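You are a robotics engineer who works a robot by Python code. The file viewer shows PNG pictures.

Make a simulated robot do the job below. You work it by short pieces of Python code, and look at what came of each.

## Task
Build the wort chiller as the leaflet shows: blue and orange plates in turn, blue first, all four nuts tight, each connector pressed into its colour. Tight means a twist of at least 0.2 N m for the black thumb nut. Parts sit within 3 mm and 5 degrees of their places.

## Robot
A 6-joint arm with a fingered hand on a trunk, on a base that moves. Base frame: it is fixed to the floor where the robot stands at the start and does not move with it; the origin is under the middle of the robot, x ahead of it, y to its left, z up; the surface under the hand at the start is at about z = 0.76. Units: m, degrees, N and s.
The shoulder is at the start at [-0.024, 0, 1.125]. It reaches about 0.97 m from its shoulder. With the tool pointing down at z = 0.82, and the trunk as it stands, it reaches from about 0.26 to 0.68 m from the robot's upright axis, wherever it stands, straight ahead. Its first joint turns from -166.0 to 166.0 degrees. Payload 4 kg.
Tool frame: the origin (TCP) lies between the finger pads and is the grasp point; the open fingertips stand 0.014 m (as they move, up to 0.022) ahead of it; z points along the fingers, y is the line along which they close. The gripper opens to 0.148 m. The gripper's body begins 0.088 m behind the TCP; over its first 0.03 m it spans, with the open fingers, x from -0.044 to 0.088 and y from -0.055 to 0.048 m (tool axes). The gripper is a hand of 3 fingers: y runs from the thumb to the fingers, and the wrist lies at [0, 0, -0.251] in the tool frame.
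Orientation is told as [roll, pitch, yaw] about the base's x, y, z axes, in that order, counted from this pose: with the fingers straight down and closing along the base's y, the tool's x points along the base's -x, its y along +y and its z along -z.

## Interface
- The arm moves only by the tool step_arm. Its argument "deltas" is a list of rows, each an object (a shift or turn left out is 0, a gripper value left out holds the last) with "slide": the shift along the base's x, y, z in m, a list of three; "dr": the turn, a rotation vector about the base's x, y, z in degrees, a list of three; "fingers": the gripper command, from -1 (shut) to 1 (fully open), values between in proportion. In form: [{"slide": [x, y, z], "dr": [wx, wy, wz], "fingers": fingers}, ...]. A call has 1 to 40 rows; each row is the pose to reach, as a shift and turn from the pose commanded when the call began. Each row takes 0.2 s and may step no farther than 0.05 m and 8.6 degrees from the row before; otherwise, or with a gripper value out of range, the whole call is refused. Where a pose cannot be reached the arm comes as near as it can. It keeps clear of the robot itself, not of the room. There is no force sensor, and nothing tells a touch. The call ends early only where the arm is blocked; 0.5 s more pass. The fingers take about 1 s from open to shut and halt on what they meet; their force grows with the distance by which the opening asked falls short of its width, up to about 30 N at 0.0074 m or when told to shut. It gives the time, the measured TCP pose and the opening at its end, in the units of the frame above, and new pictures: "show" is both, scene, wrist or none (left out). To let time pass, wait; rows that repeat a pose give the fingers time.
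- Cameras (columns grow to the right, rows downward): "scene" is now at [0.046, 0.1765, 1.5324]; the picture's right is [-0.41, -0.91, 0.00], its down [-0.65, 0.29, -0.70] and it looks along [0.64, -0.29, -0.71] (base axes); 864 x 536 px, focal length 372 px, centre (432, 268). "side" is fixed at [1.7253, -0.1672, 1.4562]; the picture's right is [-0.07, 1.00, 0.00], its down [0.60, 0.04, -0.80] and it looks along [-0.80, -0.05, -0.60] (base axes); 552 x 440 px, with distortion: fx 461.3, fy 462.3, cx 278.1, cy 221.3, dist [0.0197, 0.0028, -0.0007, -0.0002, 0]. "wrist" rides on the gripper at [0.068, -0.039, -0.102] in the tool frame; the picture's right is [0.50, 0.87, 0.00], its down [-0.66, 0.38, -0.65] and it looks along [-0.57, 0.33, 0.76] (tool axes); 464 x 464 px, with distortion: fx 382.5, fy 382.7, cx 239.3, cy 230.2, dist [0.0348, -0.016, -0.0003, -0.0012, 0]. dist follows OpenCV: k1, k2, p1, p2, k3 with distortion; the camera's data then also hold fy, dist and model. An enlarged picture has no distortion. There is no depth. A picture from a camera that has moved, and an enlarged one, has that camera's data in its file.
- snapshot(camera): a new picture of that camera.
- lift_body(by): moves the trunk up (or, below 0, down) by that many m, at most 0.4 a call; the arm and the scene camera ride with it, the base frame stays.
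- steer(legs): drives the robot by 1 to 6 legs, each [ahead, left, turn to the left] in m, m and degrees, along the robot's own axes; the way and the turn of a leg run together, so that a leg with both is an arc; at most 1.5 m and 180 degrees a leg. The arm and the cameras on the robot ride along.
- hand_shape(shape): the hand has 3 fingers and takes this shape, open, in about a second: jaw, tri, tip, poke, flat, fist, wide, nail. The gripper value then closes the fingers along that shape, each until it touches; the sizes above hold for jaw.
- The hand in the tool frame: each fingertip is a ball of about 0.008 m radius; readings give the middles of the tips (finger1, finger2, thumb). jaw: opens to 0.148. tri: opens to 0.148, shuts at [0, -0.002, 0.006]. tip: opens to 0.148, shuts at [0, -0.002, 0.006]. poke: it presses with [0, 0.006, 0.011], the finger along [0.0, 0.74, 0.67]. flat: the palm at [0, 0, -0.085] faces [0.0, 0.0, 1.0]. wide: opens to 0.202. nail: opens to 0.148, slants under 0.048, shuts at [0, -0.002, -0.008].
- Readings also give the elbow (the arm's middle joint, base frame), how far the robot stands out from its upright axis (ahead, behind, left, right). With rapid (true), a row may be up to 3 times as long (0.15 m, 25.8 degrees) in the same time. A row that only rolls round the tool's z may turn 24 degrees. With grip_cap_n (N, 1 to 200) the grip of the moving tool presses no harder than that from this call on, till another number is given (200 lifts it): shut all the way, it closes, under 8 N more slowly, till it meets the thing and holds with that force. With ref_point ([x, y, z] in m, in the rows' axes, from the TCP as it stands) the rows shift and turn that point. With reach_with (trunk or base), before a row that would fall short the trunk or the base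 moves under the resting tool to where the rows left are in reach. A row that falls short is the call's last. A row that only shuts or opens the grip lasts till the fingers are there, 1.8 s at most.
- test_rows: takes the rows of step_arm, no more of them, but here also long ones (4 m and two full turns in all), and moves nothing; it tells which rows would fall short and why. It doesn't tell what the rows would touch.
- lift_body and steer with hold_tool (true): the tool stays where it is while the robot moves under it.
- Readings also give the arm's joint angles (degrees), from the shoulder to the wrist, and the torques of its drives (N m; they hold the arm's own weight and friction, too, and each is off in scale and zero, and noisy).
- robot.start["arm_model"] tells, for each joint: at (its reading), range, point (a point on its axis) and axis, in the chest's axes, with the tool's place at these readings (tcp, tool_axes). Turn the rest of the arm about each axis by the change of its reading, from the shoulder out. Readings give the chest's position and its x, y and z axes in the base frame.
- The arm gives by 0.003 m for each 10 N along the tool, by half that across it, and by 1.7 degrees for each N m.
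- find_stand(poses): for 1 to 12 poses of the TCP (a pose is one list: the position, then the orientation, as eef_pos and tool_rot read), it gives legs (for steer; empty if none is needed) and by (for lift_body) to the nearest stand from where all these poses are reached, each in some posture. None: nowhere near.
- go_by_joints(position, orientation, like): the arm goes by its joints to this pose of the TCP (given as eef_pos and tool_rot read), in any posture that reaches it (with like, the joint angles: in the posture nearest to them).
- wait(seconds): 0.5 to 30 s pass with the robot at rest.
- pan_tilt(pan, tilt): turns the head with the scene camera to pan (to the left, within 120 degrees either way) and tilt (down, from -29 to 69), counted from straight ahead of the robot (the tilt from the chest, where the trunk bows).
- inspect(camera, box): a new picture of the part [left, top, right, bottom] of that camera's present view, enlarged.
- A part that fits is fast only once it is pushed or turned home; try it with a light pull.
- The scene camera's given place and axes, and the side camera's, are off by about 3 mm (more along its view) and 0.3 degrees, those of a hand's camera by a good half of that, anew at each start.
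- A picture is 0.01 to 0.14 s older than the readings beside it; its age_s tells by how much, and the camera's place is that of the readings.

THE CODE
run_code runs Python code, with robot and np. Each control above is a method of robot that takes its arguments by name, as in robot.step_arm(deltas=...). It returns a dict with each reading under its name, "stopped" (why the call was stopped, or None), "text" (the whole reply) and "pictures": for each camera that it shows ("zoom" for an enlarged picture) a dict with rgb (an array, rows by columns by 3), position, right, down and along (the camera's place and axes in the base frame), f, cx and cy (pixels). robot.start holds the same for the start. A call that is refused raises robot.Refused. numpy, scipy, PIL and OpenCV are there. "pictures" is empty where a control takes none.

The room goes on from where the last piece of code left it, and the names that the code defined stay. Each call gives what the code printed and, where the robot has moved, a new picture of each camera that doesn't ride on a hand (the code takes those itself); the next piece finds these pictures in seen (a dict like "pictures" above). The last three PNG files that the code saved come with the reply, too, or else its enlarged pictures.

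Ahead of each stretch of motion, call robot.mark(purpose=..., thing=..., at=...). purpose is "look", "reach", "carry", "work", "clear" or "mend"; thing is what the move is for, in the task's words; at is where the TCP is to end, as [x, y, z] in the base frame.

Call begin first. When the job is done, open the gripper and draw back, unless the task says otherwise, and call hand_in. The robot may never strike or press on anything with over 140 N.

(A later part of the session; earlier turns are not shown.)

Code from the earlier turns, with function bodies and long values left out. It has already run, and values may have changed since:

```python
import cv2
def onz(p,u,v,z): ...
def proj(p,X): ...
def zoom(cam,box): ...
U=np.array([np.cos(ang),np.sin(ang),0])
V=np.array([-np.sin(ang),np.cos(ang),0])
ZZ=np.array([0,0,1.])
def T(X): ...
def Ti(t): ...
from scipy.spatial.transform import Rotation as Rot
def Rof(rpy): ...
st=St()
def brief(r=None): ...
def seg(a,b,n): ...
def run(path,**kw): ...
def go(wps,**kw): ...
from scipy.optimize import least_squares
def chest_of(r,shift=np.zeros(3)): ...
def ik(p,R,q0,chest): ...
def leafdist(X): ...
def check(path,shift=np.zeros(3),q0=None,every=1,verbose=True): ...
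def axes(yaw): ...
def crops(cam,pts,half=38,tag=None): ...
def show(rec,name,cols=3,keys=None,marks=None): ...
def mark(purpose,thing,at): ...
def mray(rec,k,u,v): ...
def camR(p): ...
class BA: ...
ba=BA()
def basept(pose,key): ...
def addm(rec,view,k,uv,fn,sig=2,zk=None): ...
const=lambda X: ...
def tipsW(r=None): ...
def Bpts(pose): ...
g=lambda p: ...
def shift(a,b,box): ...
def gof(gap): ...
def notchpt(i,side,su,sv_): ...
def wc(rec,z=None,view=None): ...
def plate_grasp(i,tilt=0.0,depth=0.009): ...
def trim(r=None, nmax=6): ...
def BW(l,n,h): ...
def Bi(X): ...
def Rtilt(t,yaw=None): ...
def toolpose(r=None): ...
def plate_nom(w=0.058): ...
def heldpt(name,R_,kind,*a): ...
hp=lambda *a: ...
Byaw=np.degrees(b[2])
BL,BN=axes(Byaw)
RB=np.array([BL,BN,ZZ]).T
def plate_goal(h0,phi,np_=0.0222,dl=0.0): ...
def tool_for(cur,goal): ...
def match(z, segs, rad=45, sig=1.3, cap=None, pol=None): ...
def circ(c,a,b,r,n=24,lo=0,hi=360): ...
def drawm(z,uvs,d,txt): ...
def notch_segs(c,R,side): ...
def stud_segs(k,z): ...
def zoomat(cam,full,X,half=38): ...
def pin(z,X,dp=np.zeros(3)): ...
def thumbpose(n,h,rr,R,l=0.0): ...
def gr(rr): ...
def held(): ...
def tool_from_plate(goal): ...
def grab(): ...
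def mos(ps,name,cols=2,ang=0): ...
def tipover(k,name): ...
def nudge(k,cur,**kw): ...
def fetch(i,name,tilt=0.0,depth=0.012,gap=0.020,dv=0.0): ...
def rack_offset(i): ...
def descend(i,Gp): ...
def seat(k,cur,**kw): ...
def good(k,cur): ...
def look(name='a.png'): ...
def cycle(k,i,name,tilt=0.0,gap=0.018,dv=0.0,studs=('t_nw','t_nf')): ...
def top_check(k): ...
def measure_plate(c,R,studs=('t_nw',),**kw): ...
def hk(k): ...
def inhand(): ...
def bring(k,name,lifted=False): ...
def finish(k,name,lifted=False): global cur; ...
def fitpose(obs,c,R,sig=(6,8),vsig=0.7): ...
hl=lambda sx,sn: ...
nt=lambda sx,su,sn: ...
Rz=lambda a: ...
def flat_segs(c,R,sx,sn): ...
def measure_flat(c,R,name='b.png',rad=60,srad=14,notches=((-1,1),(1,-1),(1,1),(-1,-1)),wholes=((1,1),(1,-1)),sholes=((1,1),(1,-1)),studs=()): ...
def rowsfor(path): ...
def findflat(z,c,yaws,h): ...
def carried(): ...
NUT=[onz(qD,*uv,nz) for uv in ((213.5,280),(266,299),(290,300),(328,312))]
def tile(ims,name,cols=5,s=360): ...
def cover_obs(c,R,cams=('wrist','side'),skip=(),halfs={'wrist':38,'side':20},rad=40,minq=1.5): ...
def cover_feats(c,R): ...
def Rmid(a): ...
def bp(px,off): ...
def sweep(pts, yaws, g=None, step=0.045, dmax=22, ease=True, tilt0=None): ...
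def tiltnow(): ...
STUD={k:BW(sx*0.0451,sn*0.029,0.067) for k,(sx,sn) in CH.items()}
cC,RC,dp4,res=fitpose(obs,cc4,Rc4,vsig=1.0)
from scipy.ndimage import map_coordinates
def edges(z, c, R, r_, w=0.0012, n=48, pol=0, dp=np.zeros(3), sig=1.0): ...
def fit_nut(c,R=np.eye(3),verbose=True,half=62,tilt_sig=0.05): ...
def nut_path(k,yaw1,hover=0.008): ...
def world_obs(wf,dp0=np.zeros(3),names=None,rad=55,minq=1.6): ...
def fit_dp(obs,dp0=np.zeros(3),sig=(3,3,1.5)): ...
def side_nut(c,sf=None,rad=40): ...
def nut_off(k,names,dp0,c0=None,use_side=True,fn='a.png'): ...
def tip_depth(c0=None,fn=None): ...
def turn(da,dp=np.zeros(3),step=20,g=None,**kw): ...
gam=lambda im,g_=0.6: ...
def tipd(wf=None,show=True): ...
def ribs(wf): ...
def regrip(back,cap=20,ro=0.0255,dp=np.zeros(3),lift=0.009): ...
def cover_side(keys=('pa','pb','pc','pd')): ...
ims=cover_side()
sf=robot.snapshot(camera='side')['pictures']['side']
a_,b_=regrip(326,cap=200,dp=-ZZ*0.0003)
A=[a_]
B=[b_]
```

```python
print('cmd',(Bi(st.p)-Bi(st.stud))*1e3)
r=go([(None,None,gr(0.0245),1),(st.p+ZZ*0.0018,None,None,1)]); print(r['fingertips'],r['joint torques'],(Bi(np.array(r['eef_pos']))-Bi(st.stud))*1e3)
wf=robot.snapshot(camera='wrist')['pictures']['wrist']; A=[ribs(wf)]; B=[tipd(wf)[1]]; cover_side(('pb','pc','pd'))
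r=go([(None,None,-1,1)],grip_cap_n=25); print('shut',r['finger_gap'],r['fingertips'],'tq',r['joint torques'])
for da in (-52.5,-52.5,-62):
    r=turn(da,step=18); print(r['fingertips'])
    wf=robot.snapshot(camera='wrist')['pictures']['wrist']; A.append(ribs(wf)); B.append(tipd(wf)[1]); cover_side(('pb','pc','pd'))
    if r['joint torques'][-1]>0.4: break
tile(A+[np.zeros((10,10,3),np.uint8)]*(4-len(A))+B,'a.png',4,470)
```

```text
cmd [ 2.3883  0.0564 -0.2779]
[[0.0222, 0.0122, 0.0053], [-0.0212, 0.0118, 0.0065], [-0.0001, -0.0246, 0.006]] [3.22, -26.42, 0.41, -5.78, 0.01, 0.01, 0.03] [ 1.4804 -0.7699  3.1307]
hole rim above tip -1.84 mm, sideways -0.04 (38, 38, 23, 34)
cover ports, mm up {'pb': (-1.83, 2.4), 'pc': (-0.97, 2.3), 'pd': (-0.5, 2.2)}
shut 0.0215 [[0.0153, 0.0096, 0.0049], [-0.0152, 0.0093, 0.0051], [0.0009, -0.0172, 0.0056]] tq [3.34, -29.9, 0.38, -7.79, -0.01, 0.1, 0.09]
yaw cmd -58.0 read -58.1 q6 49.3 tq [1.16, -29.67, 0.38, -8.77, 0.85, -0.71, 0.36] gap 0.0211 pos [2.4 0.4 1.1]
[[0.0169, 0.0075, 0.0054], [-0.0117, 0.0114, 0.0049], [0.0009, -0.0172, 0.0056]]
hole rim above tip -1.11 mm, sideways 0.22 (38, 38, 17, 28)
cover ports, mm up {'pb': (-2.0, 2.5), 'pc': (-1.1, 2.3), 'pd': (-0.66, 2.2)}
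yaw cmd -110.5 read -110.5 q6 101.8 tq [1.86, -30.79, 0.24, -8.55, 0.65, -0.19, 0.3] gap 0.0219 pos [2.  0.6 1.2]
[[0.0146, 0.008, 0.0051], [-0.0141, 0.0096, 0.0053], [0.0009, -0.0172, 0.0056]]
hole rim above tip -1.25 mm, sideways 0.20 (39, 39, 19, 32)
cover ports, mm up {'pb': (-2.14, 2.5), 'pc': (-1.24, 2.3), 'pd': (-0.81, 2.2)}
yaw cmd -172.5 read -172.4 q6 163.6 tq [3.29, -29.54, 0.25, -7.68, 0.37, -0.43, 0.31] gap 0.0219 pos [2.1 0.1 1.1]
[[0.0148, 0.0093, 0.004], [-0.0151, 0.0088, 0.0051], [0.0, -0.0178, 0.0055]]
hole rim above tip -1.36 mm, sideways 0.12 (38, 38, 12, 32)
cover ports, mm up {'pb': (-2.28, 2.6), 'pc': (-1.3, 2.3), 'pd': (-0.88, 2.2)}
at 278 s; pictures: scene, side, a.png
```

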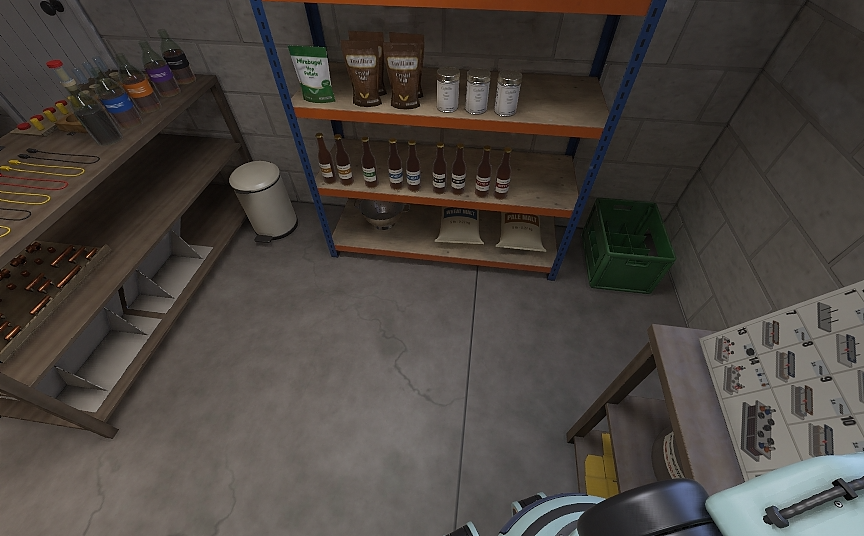

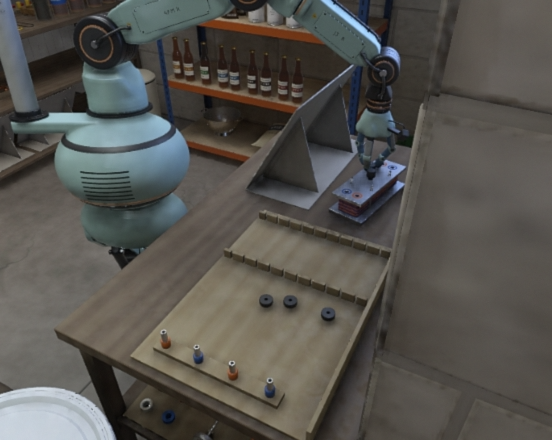

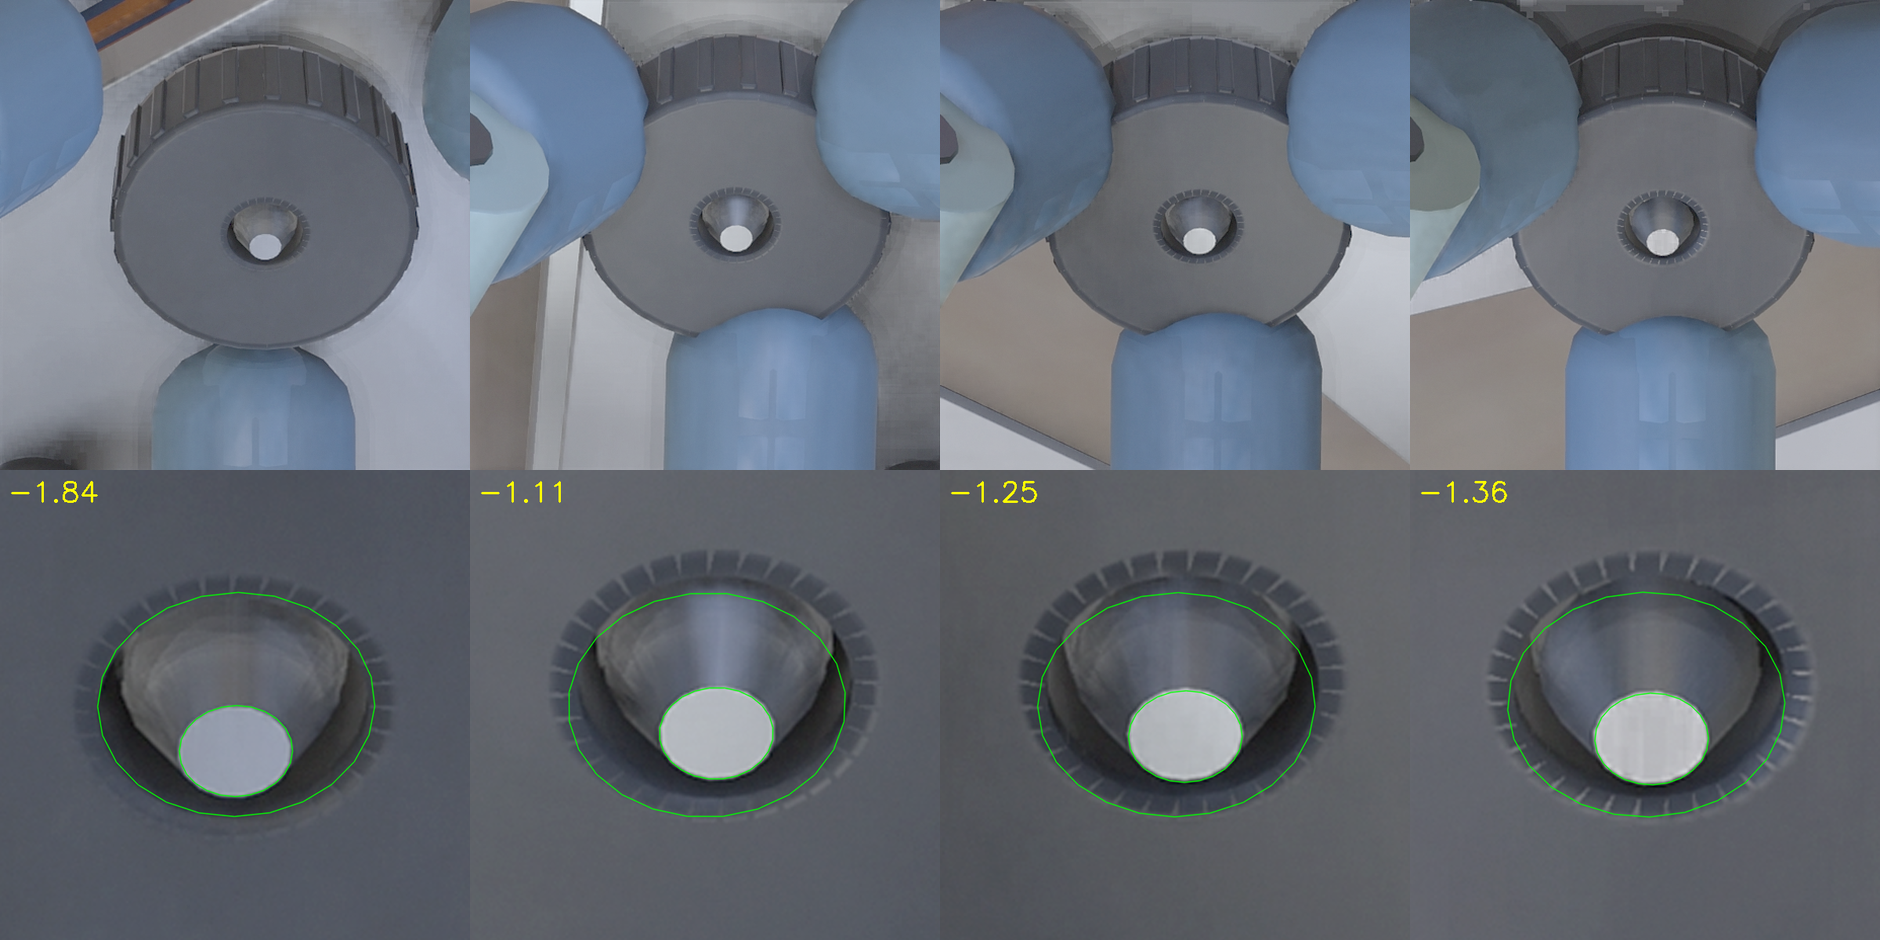

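```python
def to_nut(i,yaw1,go_=True):
    n0=Ti(NUT[i]); p0=st.p.copy(); y0=st.yaw; g_=gr(0.0255); t0=T(p0); tn=T(n0)
    up=[(p0,st.R,g_),(p0+ZZ*0.012,st.R,g_)]
    a=p0+ZZ*0.012; b=p0+ZZ*0.042+U*0.012
    vm=max(0.262,0.5*(t0[1]+tn[1]))
    pts=[a,b,Ti((0.82,vm,0.895)),Ti((0.98,0.6*tn[1]+0.4*vm,0.875)),n0+ZZ*0.044-U*0.010,n0+ZZ*0.034]
    fr=[0,0.06,0.42,0.76,0.99,1]
    pth=up+sweep(pts,[y0+(yaw1-y0)*f for f in fr],g=[g_,g_,gr(0.027),gr(0.027),gr(0.027),gr(0.027)],dmax=22,step=0.05)
    return n0,pth
n0,pathA=to_nut(1,108); check(pathA)
dd=[np.degrees(Rot.from_matrix(b[1]@a[1].T).magnitude()) for a,b in zip(pathA[:-1],pathA[1:])]; print(np.round(dd))
```

```text
0 [0.5946 0.2544 0.8427] [ 99.  65.  59.   9.  57. 164.] err 0.0000 forearm 0.073 hand 0.089
1 [0.5946 0.2544 0.8547] [ 99.  64.  60.   9.  58. 164.] err 0.0000 forearm 0.081 hand 0.090
2 [0.6096 0.2545 0.8854] [101.  61.  61.   9.  59. 143.] err 0.0000 forearm 0.105 hand 0.088
3 [0.6436 0.2588 0.8893] [104.  60.  63.   9.  59. 120.] err 0.0000 forearm 0.111 hand 0.092
4 [0.6928 0.2662 0.8921] [108.  60.  64.   9.  58.  96.] err 0.0000 forearm 0.117 hand 0.098
5 [0.746  0.2721 0.8938] [113.  60.  65.   8.  58.  72.] err 0.0000 forearm 0.122 hand 0.104
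6 [0.7922 0.2721 0.8947] [117.  60.  66.   8.  58.  48.] err 0.0000 forearm 0.125 hand 0.107
7 [0.8202 0.2618 0.895 ] [119.  59.  69.   8.  56.  26.] err 0.0000 forearm 0.128 hand 0.105
8 [0.8373 0.2392 0.8945] [121.  56.  76.   8.  52.  11.] err 0.0000 forearm 0.123 hand 0.084
9 [0.8568 0.2071 0.8932] [123.  52.  85.   9.  48.  -5.] err 0.0000 forearm 0.116 hand 0.043
10 [0.8781 0.1678 0.8911] [125.  48.  94.   9.  43. -21.] err 0.0000 forearm 0.111 hand 0.028
11 [0.9005 0.1238 0.8884] [129.  44. 103.  10.  38. -37.] err 0.0000 forearm 0.118 hand 0.060
12 [0.9234 0.0773 0.8852] [132.  41. 112.  10.  33. -55.] err 0.0000 forearm 0.138 hand 0.080
13 [0.9462 0.0309 0.8814] [137.  38. 120.  11.  28. -73.] err 0.0000 forearm 0.168 hand 0.095
14 [ 0.9682 -0.0132  0.8774] [142.  36. 126.  12.  24. -91.] err 0.0000 forearm 0.203 hand 0.136
15 [ 0.9891 -0.0541  0.873 ] [ 147.   35.  131.   12.   21. -110.] err 0.0000 forearm 0.239 hand 0.185
16 [ 1.0109 -0.0998  0.8674] [ 154.   35.  136.   11.   17. -130.] err 0.0000 forearm 0.279 hand 0.211
17 [ 1.033  -0.147   0.8598] [ 163.   35.  140.   10.   13. -149.] err 0.0000 forearm 0.320 hand 0.227
18 [ 1.0538 -0.1898  0.8496] [ 171.   36.  142.    7.   10. -167.] err 0.0000 forearm 0.357 hand 0.250
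19 [ 1.072  -0.222   0.8364] [ 178.   39.  142.    2.    7. -182.] err 0.0000 forearm 0.385 hand 0.273
20 [ 1.0923 -0.2349  0.8153] [ 182.   43.  139.   -3.    5. -192.] err 0.0000 forearm 0.399 hand 0.295
[ 0. 20. 20. 20. 20. 20. 20. 13. 13. 13. 13. 13. 13. 13. 13. 13. 13. 13. 13. 11.]
at 278 s; pictures: none, as the robot has not moved
```

```python
def to_nut(i,yaw1):
    n0=NUT[i].copy(); p0=st.p.copy(); y0=st.yaw; g_=gr(0.0255); t0=T(p0); tn=T(n0)
    up=[(p0,st.R,g_),(p0+ZZ*0.012,st.R,g_)]
    a=p0+ZZ*0.012; b=p0+ZZ*0.042+U*0.012
    vm=max(0.262,0.5*(t0[1]+tn[1]))
    pts=[a,b,Ti((0.82,vm,0.895)),Ti((0.98,0.6*tn[1]+0.4*vm,0.875)),n0+ZZ*0.044-U*0.010,n0+ZZ*0.034]
    fr=[0,0.06,0.47,0.80,0.99,1]
    pth=up+sweep(pts,[y0+(yaw1-y0)*f for f in fr],g=[g_,g_,gr(0.027),gr(0.027),gr(0.027),gr(0.027)],dmax=22,step=0.05)
    return n0,pth
n0,pathA=to_nut(1,108); print(T(n0)); check(pathA)
dd=[np.degrees(Rot.from_matrix(b[1]@a[1].T).magnitude()) for a,b in zip(pathA[:-1],pathA[1:])]; print(np.round(dd))
```

```text
[1.0973 0.2106 0.7813]
0 [0.5946 0.2544 0.8427] [ 99.  65.  59.   9.  57. 164.] err 0.0000 forearm 0.073 hand 0.089
1 [0.5946 0.2544 0.8547] [ 99.  64.  60.   9.  58. 164.] err 0.0000 forearm 0.081 hand 0.090
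2 [0.61   0.2544 0.8854] [101.  61.  61.   9.  59. 142.] err 0.0000 forearm 0.105 hand 0.088
3 [0.6371 0.2558 0.8891] [103.  60.  64.   9.  58. 119.] err 0.0000 forearm 0.110 hand 0.089
4 [0.6736 0.2582 0.8918] [106.  59.  66.   9.  57.  96.] err 0.0000 forearm 0.114 hand 0.091
5 [0.7157 0.2608 0.8935] [110.  58.  68.   9.  57.  72.] err 0.0000 forearm 0.117 hand 0.093
6 [0.7595 0.2626 0.8945] [114.  58.  69.   8.  56.  47.] err 0.0000 forearm 0.120 hand 0.095
7 [0.8011 0.2628 0.895 ] [117.  59.  69.   8.  56.  24.] err 0.0000 forearm 0.124 hand 0.100
8 [0.8377 0.2604 0.8947] [121.  59.  70.   8.  56.   0.] err 0.0000 forearm 0.132 hand 0.090
9 [0.8721 0.255  0.8924] [124.  59.  71.   8.  55. -23.] err 0.0000 forearm 0.142 hand 0.077
10 [0.9062 0.2477 0.8882] [127.  59.  71.   7.  54. -47.] err 0.0000 forearm 0.155 hand 0.101
11 [0.941  0.2395 0.8825] [130.  60.  72.   7.  53. -70.] err 0.0000 forearm 0.170 hand 0.151
12 [0.9775 0.2316 0.8755] [133.  61.  72.   7.  53. -94.] err 0.0000 forearm 0.190 hand 0.194
13 [1.0183 0.2227 0.8632] [ 137.   63.   70.    7.   53. -117.] err 0.0000 forearm 0.211 hand 0.228
14 [1.0608 0.2138 0.8425] [ 141.   66.   68.    6.   52. -141.] err 0.0000 forearm 0.231 hand 0.261
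15 [1.0973 0.2106 0.8153] [ 144.   71.   63.    6.   52. -161.] err 0.0000 forearm 0.245 hand 0.291
[ 0. 20. 20. 20. 20. 20. 20. 20. 20. 20. 20. 20. 20. 20. 17.]
at 278 s; pictures: none, as the robot has not moved
```

```python
def ease(pth):
    a,b=pth[-2],pth[-1]; return pth[:-1]+[seg(a,b,4)[2],b]
pathA=ease(pathA)
mark('clear','black thumb nut',pathA[2][0])
r=run(pathA[:1]); 
wf=robot.snapshot(camera='wrist')['pictures']['wrist']; cover_side(('pa','pb','pc','pd'))
mark('reach','black thumb nut',n0+ZZ*0.002)
r=run(pathA[1:],rapid=True); brief(r); st.yaw=108
def find_nut(n0):
    wf=robot.snapshot(camera='wrist')['pictures']['wrist']; zw=zoomat('wrist',wf,n0,50)
    d,q_,uvs=match(zw,[circ(n0,U,V,0.0132),circ(n0,U,V,0.0036)],rad=50)
    uv=pin(zw,n0)+d; n1=onz(zw,uv[0],uv[1],0.7813); print('nut',T(n1),q_)
    return n1,drawm(zw,uvs,d,''),wf
n1,im,wf=find_nut(n0); cover_side()
s=zoom('side',[322,153,414,226])
tile([wf['rgb'],im,s['rgb']],'a.png',3,630)
```

```text
cover ports, mm up {'pa': (-2.84, 1.4), 'pb': (-2.17, 2.5), 'pc': (-1.12, 2.2), 'pd': (-0.59, 2.1)}
t 283.7 T [1.0961 0.21   0.8184] rot [0.0, 0.4, 107.7] gap 0.0381 q [143.5, 71.0, 0.0, 62.7, 5.3, 52.7, -159.9] stop None
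nut [1.0984 0.2103 0.7813] 3.4905124630858873
cover ports, mm up {'pa': (-2.88, 2.6), 'pb': (-2.16, 2.5), 'pc': (-1.12, 2.4), 'pd': (-0.6, 2.2)}
at 284 s; pictures: scene, side, a.png
```

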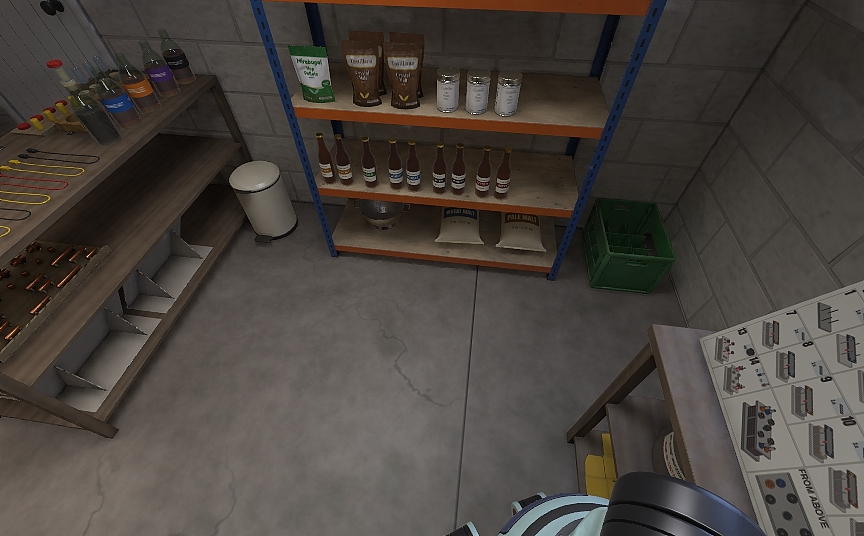

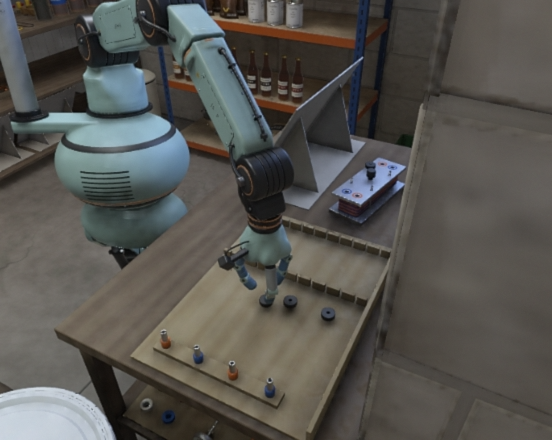

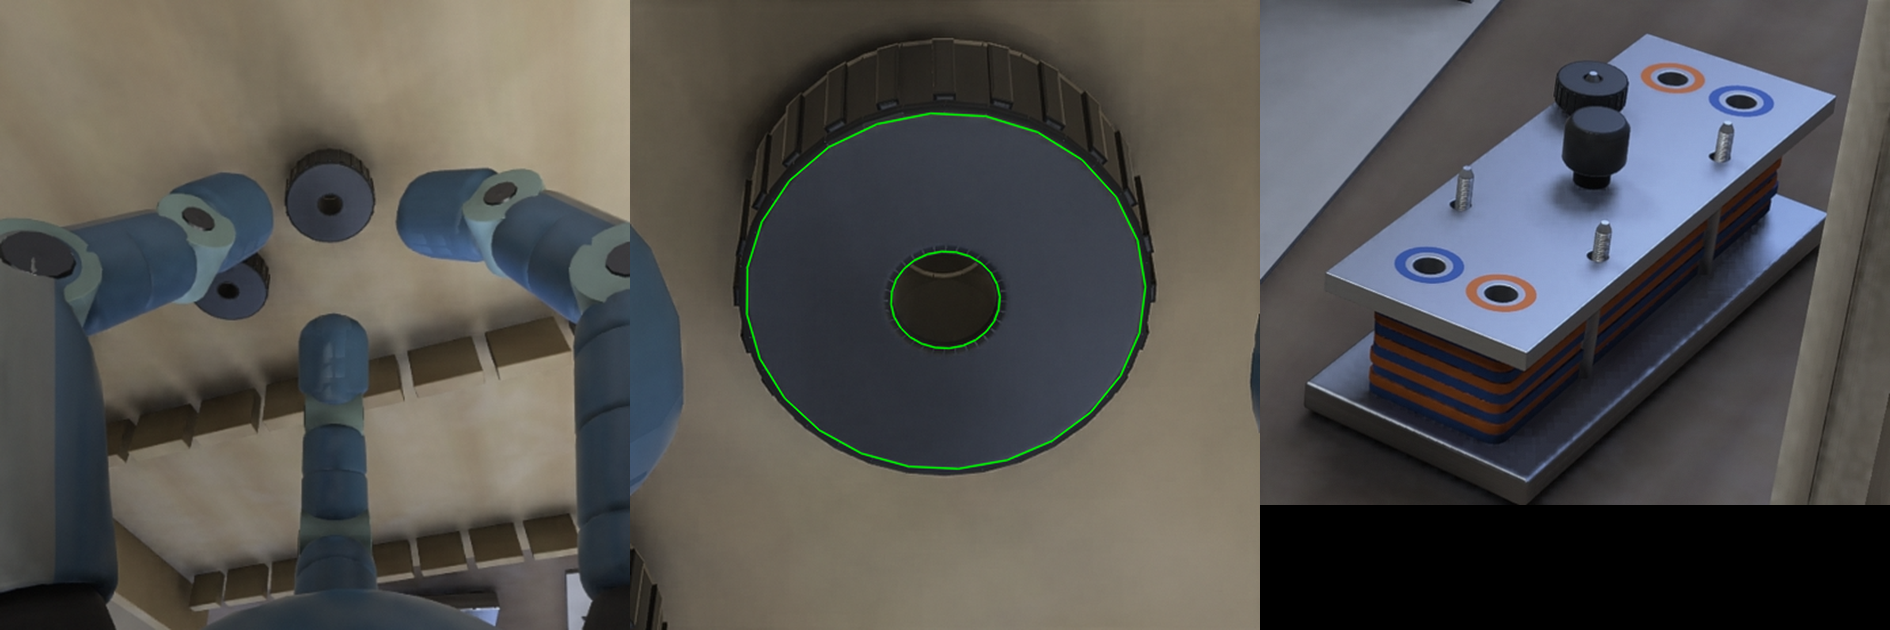

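```python
def pick_nut(n1,yaw):
    pg=n1+U*0.0008; pg[2]=0.7829
    r=go([(pg+ZZ*0.010,Rof([0,0,yaw]),None,0.02),(pg,None,None,2)]); brief(r); print(r['joint torques'])
    r=go([(None,None,-1,1)],grip_cap_n=12); print(r['finger_gap'],r['fingertips'],r['joint torques'])
    return r
r=pick_nut(n1,108)
pt,Rt=toolpose(); cN,RNu,im,wf=fit_nut(pt-ZZ*0.002)
def nut_cam(cN,wf):
    wq=ba.corr(ba.par,'wrist',None,wf,wf); return camR(wq).T@(cN-wq['position'])
print('in cam',nut_cam(cN,wf)*1e3)
tile([wf['rgb'],im],'a.png',2,700)
```

```text
t 285.0 T [1.0977 0.2112 0.7835] rot [-0.1, 0.5, 107.6] gap 0.0381 q [143.3, 74.9, 0.0, 61.0, 5.5, 50.6, -159.8] stop None
[1.85, -26.58, 0.61, -5.59, -0.02, -0.15, 0.1]
0.0231 [[0.0165, 0.0081, 0.0051], [-0.0148, 0.0084, 0.0065], [0.0, -0.0173, 0.0049]] [2.13, -26.72, 0.27, -5.84, -0.05, -0.01, 0.08]
nut fit: inliers 45 / 63 normal deg [-0.8  0.1]
in cam [  3.2098  -8.87   133.6562]
at 286 s; pictures: scene, side, a.png
```

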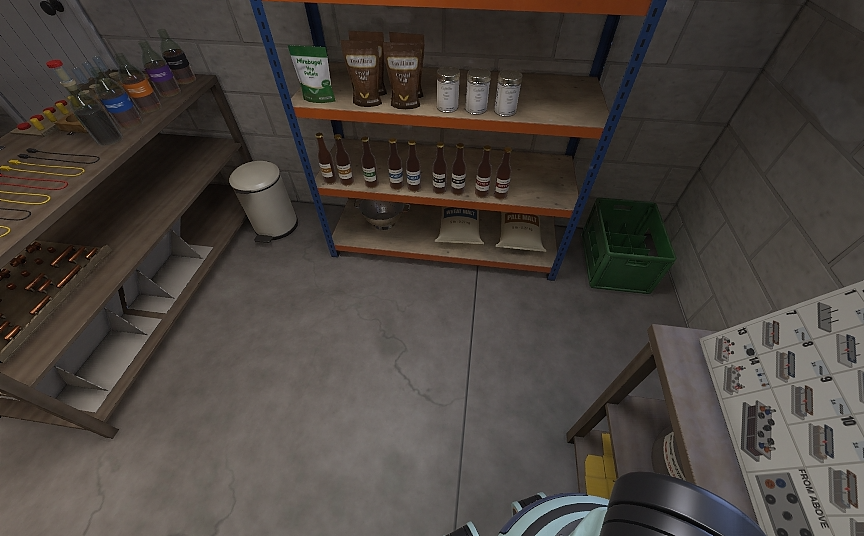

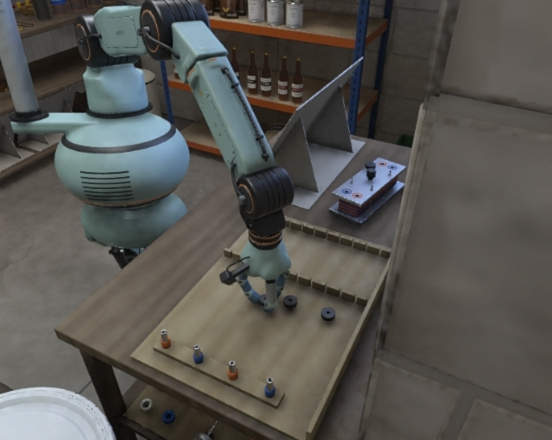

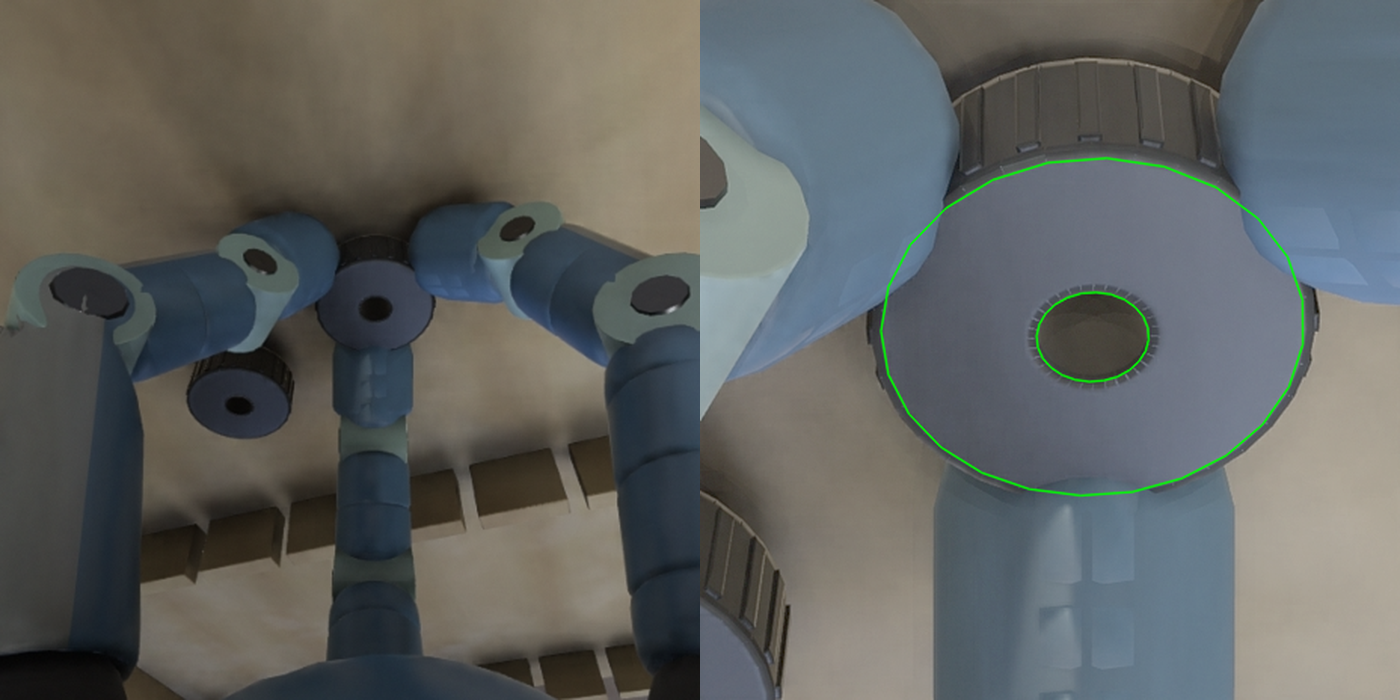

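```python
AXC=np.array([0.0013,-0.0090,0.1325])   # the tool's axis at nut-top height, in the wrist camera's frame
OFF=np.array([0.0024,0.0])                # command offset (l,n) that puts the tool's axis on a stud
def nut_rel(cN,wf):
    wq=ba.corr(ba.par,'wrist',None,wf,wf); pt,Rt=toolpose()
    return Rt.T@(cN-wq['position']-camR(wq)@AXC)
def nut_path(k,yaw1,ecc,hover=0.006):
    y0=st.yaw; R1=Rof([0,0,yaw1]); pe=STUD[k]+ZZ*(0.014+hover+0.0008)+BL*OFF[0]+BN*OFF[1]-R1@ecc
    p0=st.p.copy(); t0=T(p0); a=p0+ZZ*0.010
    mid=Ti((0.90,max(0.23,0.5*(t0[1]+T(pe)[1])+0.01),0.885))
    hi=0.024 if k in 'ab' else 0.016
    pth=[(a,st.R,st.g)]+sweep([a,Ti((t0[0]-0.03,t0[1]+0.15*(T(mid)[1]-t0[1]),0.838)),mid,pe+BL*0.05+ZZ*hi],[y0,y0+0.05*(yaw1-y0),y0+0.45*(yaw1-y0),y0+0.95*(yaw1-y0)],dmax=7.5,step=0.046)
    pth+=[(pe+BL*0.02+ZZ*hi/2,R1,st.g),(pe+BL*0.006+ZZ*0.003,R1,st.g),(pe+BL*0.0015,R1,st.g),(pe,R1,st.g)]
    return pth
ecc=nut_rel(cN,wf); print(ecc*1e3)
relN=np.array([0,0,0.002])
pathB=nut_path('d',146,ecc*np.array([0.7,0.7,1])); q=check(pathB,every=3)
st.stud=STUD['d']; mark('carry','black thumb nut',STUD['d']+ZZ*0.004)
r=run(pathB); brief(r); st.yaw=146; print(r['fingertips'],r['joint torques'])
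wf=robot.snapshot(camera='wrist')['pictures']['wrist']; sf=robot.snapshot(camera='side')['pictures']['side']
tile([wf['rgb'],zoomat('side',sf,STUD['d']+ZZ*0.01,18)['rgb']],'b.png',2,800)
```

```text
[0.2557 2.0825 0.7543]
0 [1.0992 0.2103 0.7929] [ 144.   74.   61.    6.   51. -161.] err 0.0000 forearm 0.239 hand 0.291
3 [1.0178 0.2321 0.8628] [ 137.   64.   67.    6.   54. -161.] err 0.0000 forearm 0.210 hand 0.232
6 [0.8999 0.2615 0.885 ] [ 126.   61.   67.    7.   56. -161.] err 0.0000 forearm 0.153 hand 0.149
9 [0.7839 0.2783 0.8824] [ 116.   62.   64.    8.   58. -165.] err 0.0000 forearm 0.118 hand 0.114
12 [0.7012 0.2914 0.8657] [ 109.   67.   55.    8.   61. -164.] err 0.0000 forearm 0.104 hand 0.127
14 [0.6954 0.2927 0.8627] [ 108.   67.   54.    8.   61. -163.] err 0.0000 forearm 0.102 hand 0.128
t 290.0 T [0.6953 0.292  0.8641] rot [0.2, 0.1, 145.6] gap 0.0232 q [108.1, 67.3, 0.0, 54.2, 8.2, 61.4, -163.0] stop None
[[0.0165, 0.0081, 0.0051], [-0.0154, 0.0093, 0.0064], [0.0, -0.0173, 0.0049]] [3.31, -27.02, 0.2, -6.02, 0.05, -0.06, -0.04]
at 290 s; pictures: scene, side, b.png
```

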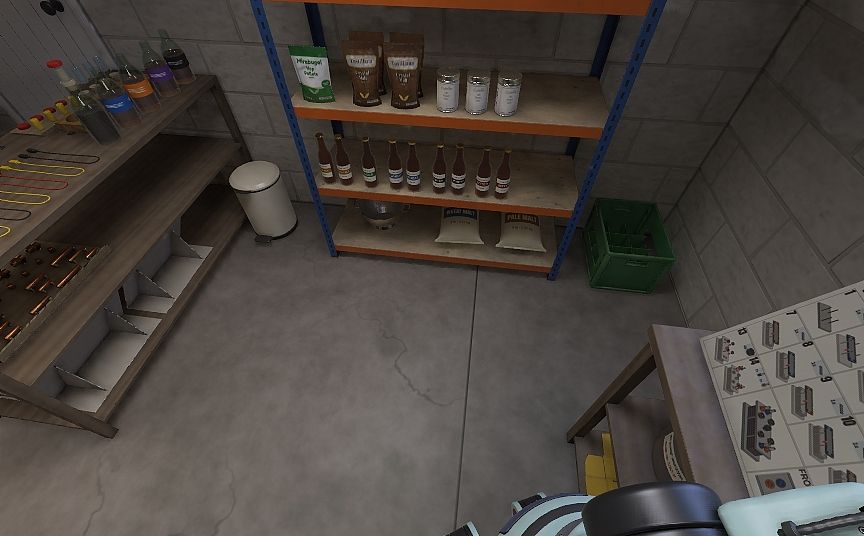

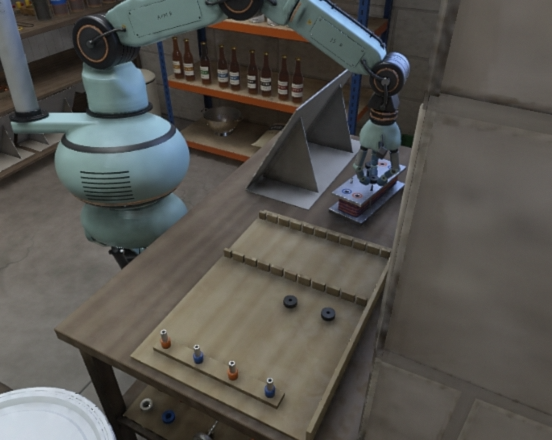

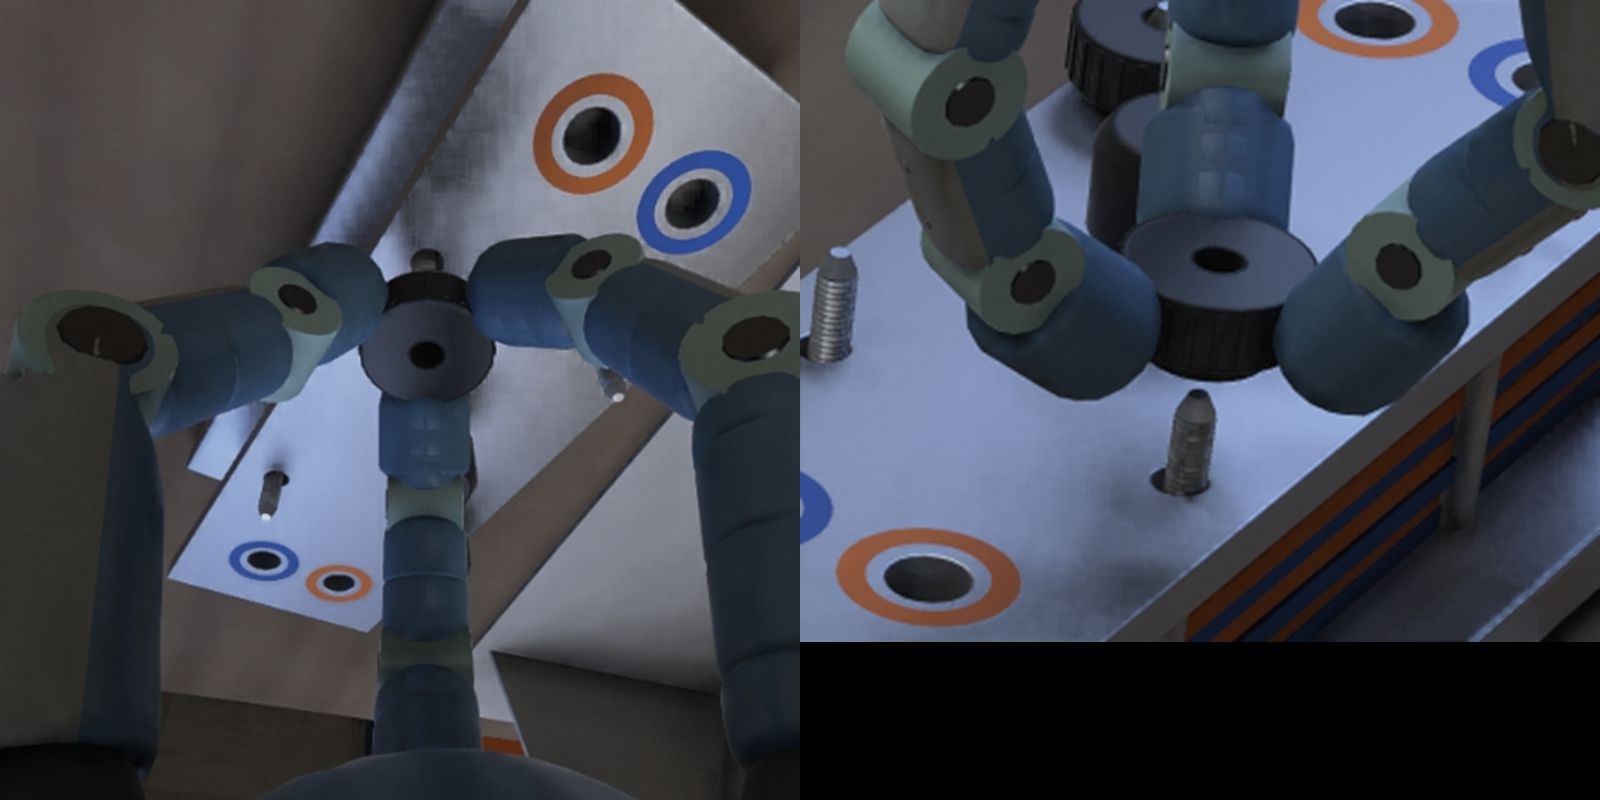

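```python
dp0=RB@np.array([-0.003,-0.0008,-0.001])
def refit_cover(wnames,snames,tips,dp0):
    global cC,RC
    wf=robot.snapshot(camera='wrist')['pictures']['wrist']; sf=robot.snapshot(camera='side')['pictures']['side']
    ow,ims=world_obs(wf,dp0,names=wnames+tips,rad=50); F_=cover_feats(cC,RC); obs=[]
    for k,z,X,uv in ow: obs.append(('b',z,X,uv,2.5,'w'+k) if k[0]=='t' else ('w',z,F_[k][0],uv,2.5,'w'+k))
    for k in snames:
        X,rs=F_[k]; Xw=cC+RC@X; z=zoomat('side',sf,Xw,16)
        d,q_,uvs=match(z,[circ(Xw,RC[:,0],RC[:,1],r_) for r_ in rs],rad=20); ims.append(drawm(z,uvs,d,f's{k} {np.round(d,1)} q{q_:.1f}'))
        obs.append(('s',z,X,pin(z,Xw)+d,1.0,'s'+k))
    cC,RC,dp,res=fitpose(obs,cC,RC,sig=(2,2),vsig=4)
    print('cover',np.round(Bi(cC)*1e3,1),np.round(Rot.from_matrix(Rz(Byaw).T@RC).as_euler('xyz',degrees=True),2),'dp',np.round(RB.T@dp*1e3,1),res)
    print(' sunk at studs',{k:round(float(Bi(cC+RC@F_['h'+k][0])[2]*1e3-53),2) for k in 'abcd'})
    return dp,ims
dpw,ims=refit_cover(['pa','pb','pc','pd'],['pa','pd'],['tb','tc'],dp0)
tile(ims,'b.png',4,470)
XN,dpw=nut_off('d',['pc','pd','tb','tc'],dpw)
```

```text
cover [ 0.6 -0.7 51.7] [ 1.15 -0.46  0.11] dp [-3.4 -1.3 -0.5] {'wpa': 0.6, 'wpb': 0.9, 'wpc': 0.4, 'wpd': 0.4, 'wtb': 0.3, 'wtc': 0.9, 'spa': 1.0, 'spd': 0.2}
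 sunk at studs {'a': -2.26, 'b': -1.09, 'c': -1.54, 'd': -0.37}
nut fit: inliers 56 / 69 normal deg [-1.1  0.3]
dp [-3.3 -1.3 -0.3] {'pc': 0.8, 'pd': 0.2, 'tb': 0.8, 'tc': 1.4}
wrist [-0.9 -0.7 20.2] both [-0.5 -0.2 21. ] side miss 0.3 reading [ 2.3  0.7 22.9] cmd [ 2.2  1.5 21.6]
at 290 s; pictures: b.png, a.png
```

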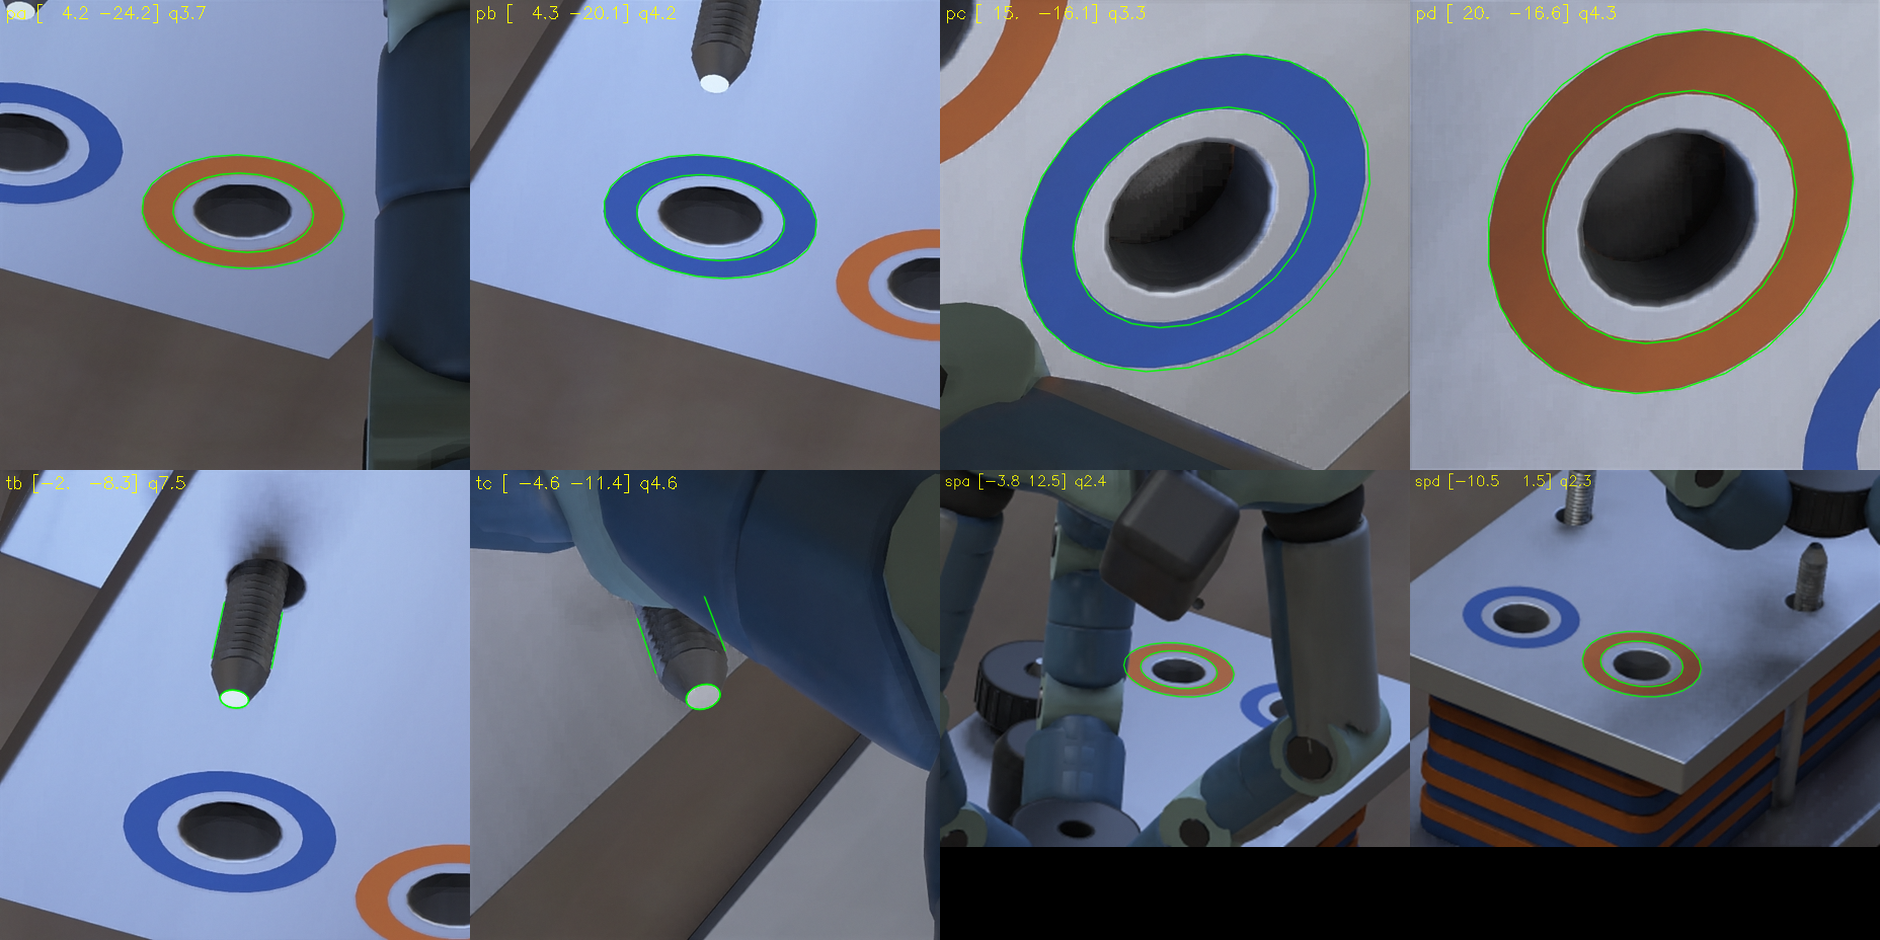

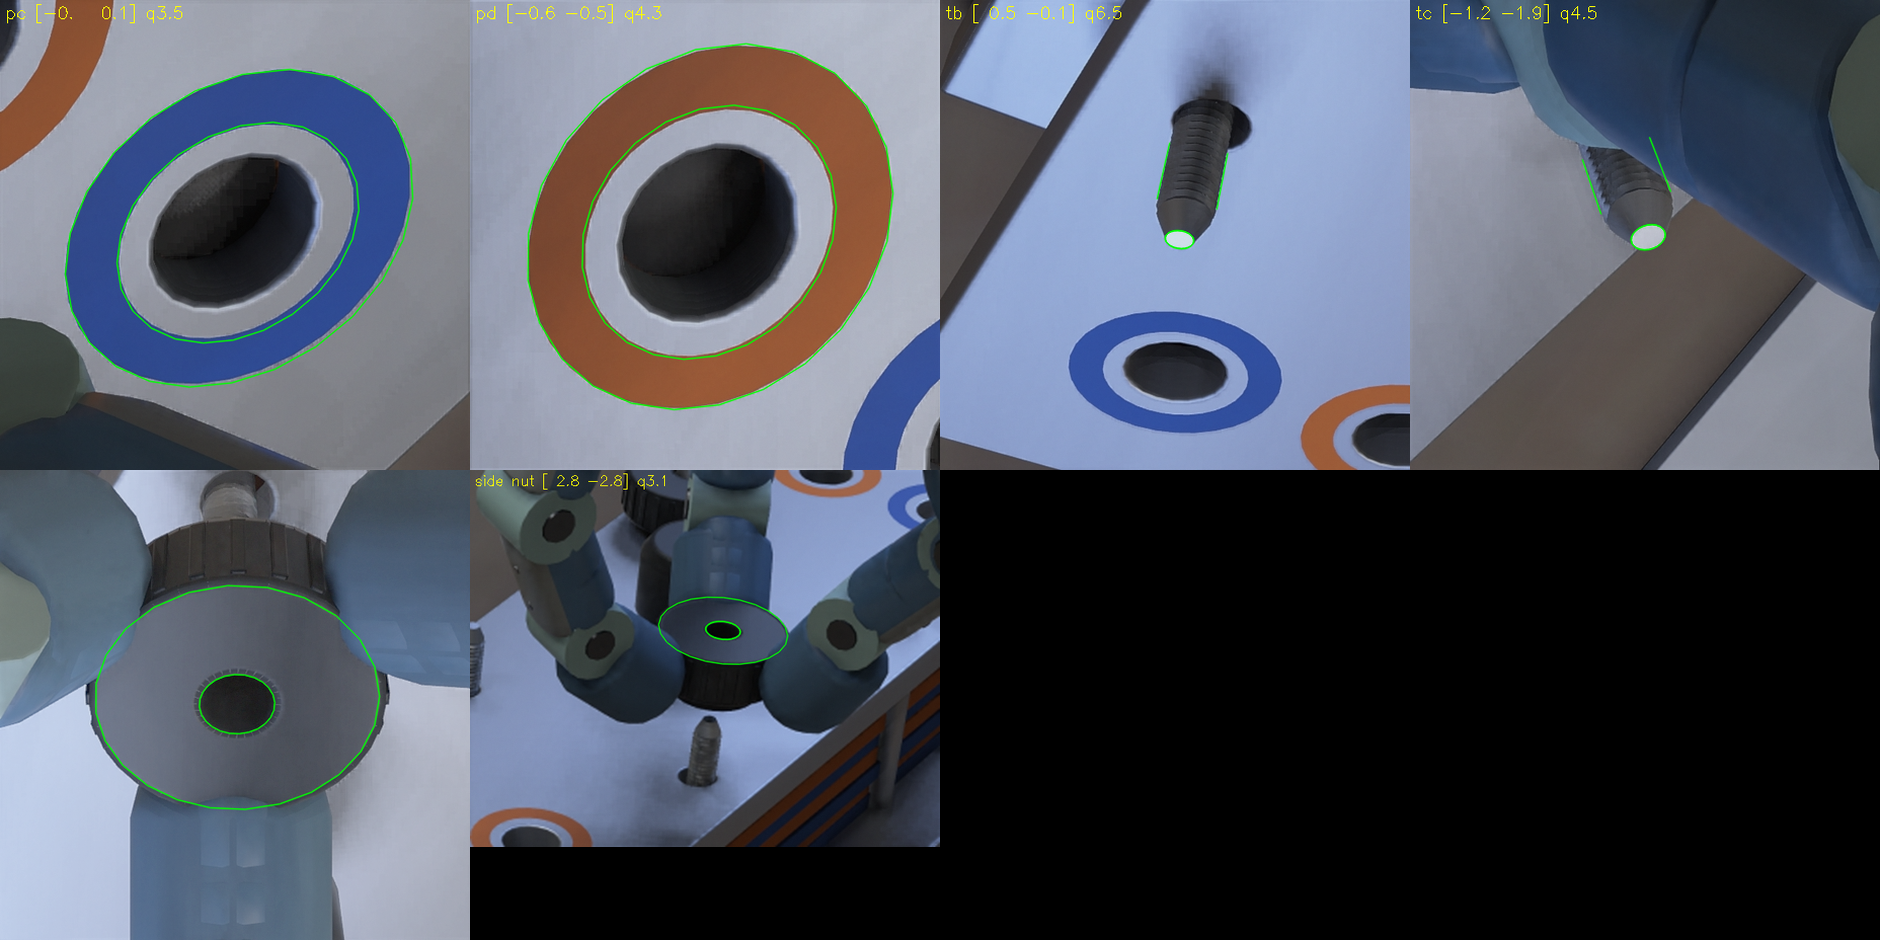

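```python
p1=st.p+BL*0.0005+BN*0.0002
r=go([(p1-ZZ*0.005,None,None,1),(p1-ZZ*0.0207,None,None,4)]); brief(r); print(r['fingertips'],r['joint torques'],'cmd',(Bi(st.p)-Bi(st.stud))*1e3)
def tipd(wf=None,show=True):
    # height of the nut's top over the stud's tip, from the tip disc and the near edge of the hole's chamfer
    wf=wf or robot.snapshot(camera='wrist')['pictures']['wrist']
    wq=ba.corr(ba.par,'wrist',None,wf,wf); c=wq['position']+camR(wq)@AXC
    z=zoomat('wrist',wf,c,39); o=z['position']
    d,q_,_=match(z,[circ(c,BL,BN,0.0014)]*3,rad=70,sig=1.5)
    uv=pin(z,c)+d; c=onz(z,uv[0],uv[1],c[2])
    f_=c-o; tanv=np.linalg.norm(f_[:2])/abs(f_[2]); f_[2]=0; f_/=np.linalg.norm(f_); s_=np.cross(ZZ,f_)
    for w2 in (0.0007,0.0004,0.0003):
        E=edges(z,c,np.eye(3),0.0014,w2,n=60,pol=-1,sig=0.8); P_=np.array([onz(z,e[1][0],e[1][1],c[2]) for e in E]); P_=P_[(P_-c)@f_>-0.0006]
        c=c+np.r_[least_squares(lambda x:(np.linalg.norm(P_[:,:2]-c[:2]-x*1e-3,axis=1)-0.0014)/0.00005,np.zeros(2),loss='cauchy').x*1e-3,0]
    I=cv2.GaussianBlur(np.sqrt(z['rgb'].astype(np.float32).mean(2)+2)*16,(0,0),0.8)
    ang=np.radians(np.linspace(0,360,120,endpoint=False)); dirs=np.outer(np.cos(ang),f_)+np.outer(np.sin(ang),s_)
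    deps=np.arange(-0.0045,0.0031,0.00005); sc=[]
    for dep in deps:
        cc=c-ZZ*0+ (c-o)*0; cc=c+ZZ*dep
        a=proj(z,cc+dirs*0.00395); b=proj(z,cc+dirs*0.0043)
        dv=map_coordinates(I,[b[:,1],b[:,0]],order=1)-map_coordinates(I,[a[:,1],a[:,0]],order=1)
        m=np.abs(np.cos(ang))>0.3; m&=(np.cos(ang)<0)|(dep>-0.003)
        sc.append(np.minimum(np.abs(dv[m]),6).mean())
    dep=deps[int(np.argmax(sc))]
    k=3; im=cv2.resize(gam(z['rgb']),None,fx=k,fy=k,interpolation=cv2.INTER_CUBIC)
    for c_,r_ in [(c+ZZ*dep,0.00412),(c,0.0014)]: cv2.polylines(im,[np.int32((proj(z,circ(c_,BL,BN,r_))*k+1)*8)],False,(0,255,0),1,cv2.LINE_AA,3)
    x,y=np.int32(pin(z,c)*k); im=im[max(0,y-330):y+270,max(0,x-300):x+300].copy(); cv2.putText(im,'%.2f'%(dep*1e3),(10,40),0,1.2,(255,255,0),2)
    if show: print('nut top above tip %.2f mm'%(dep*1e3))
    return dep,im
wf=robot.snapshot(camera='wrist')['pictures']['wrist']
tile([ribs(wf),tipd(wf)[1]],'a.png',2,600)
```

```text
t 291.2 T [0.6951 0.2925 0.8449] rot [0.2, 0.0, 145.6] gap 0.0232 q [107.9, 69.1, 0.0, 53.9, 8.5, 59.8, -163.1] stop None
[[0.0165, 0.0081, 0.0051], [-0.0154, 0.0093, 0.0064], [0.0, -0.0173, 0.0049]] [3.5, -25.73, 0.5, -5.56, -0.12, 0.14, 0.01] cmd [2.6802 1.6522 0.8543]
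nut top above tip 1.40 mm
at 291 s; pictures: scene, side, a.png
```

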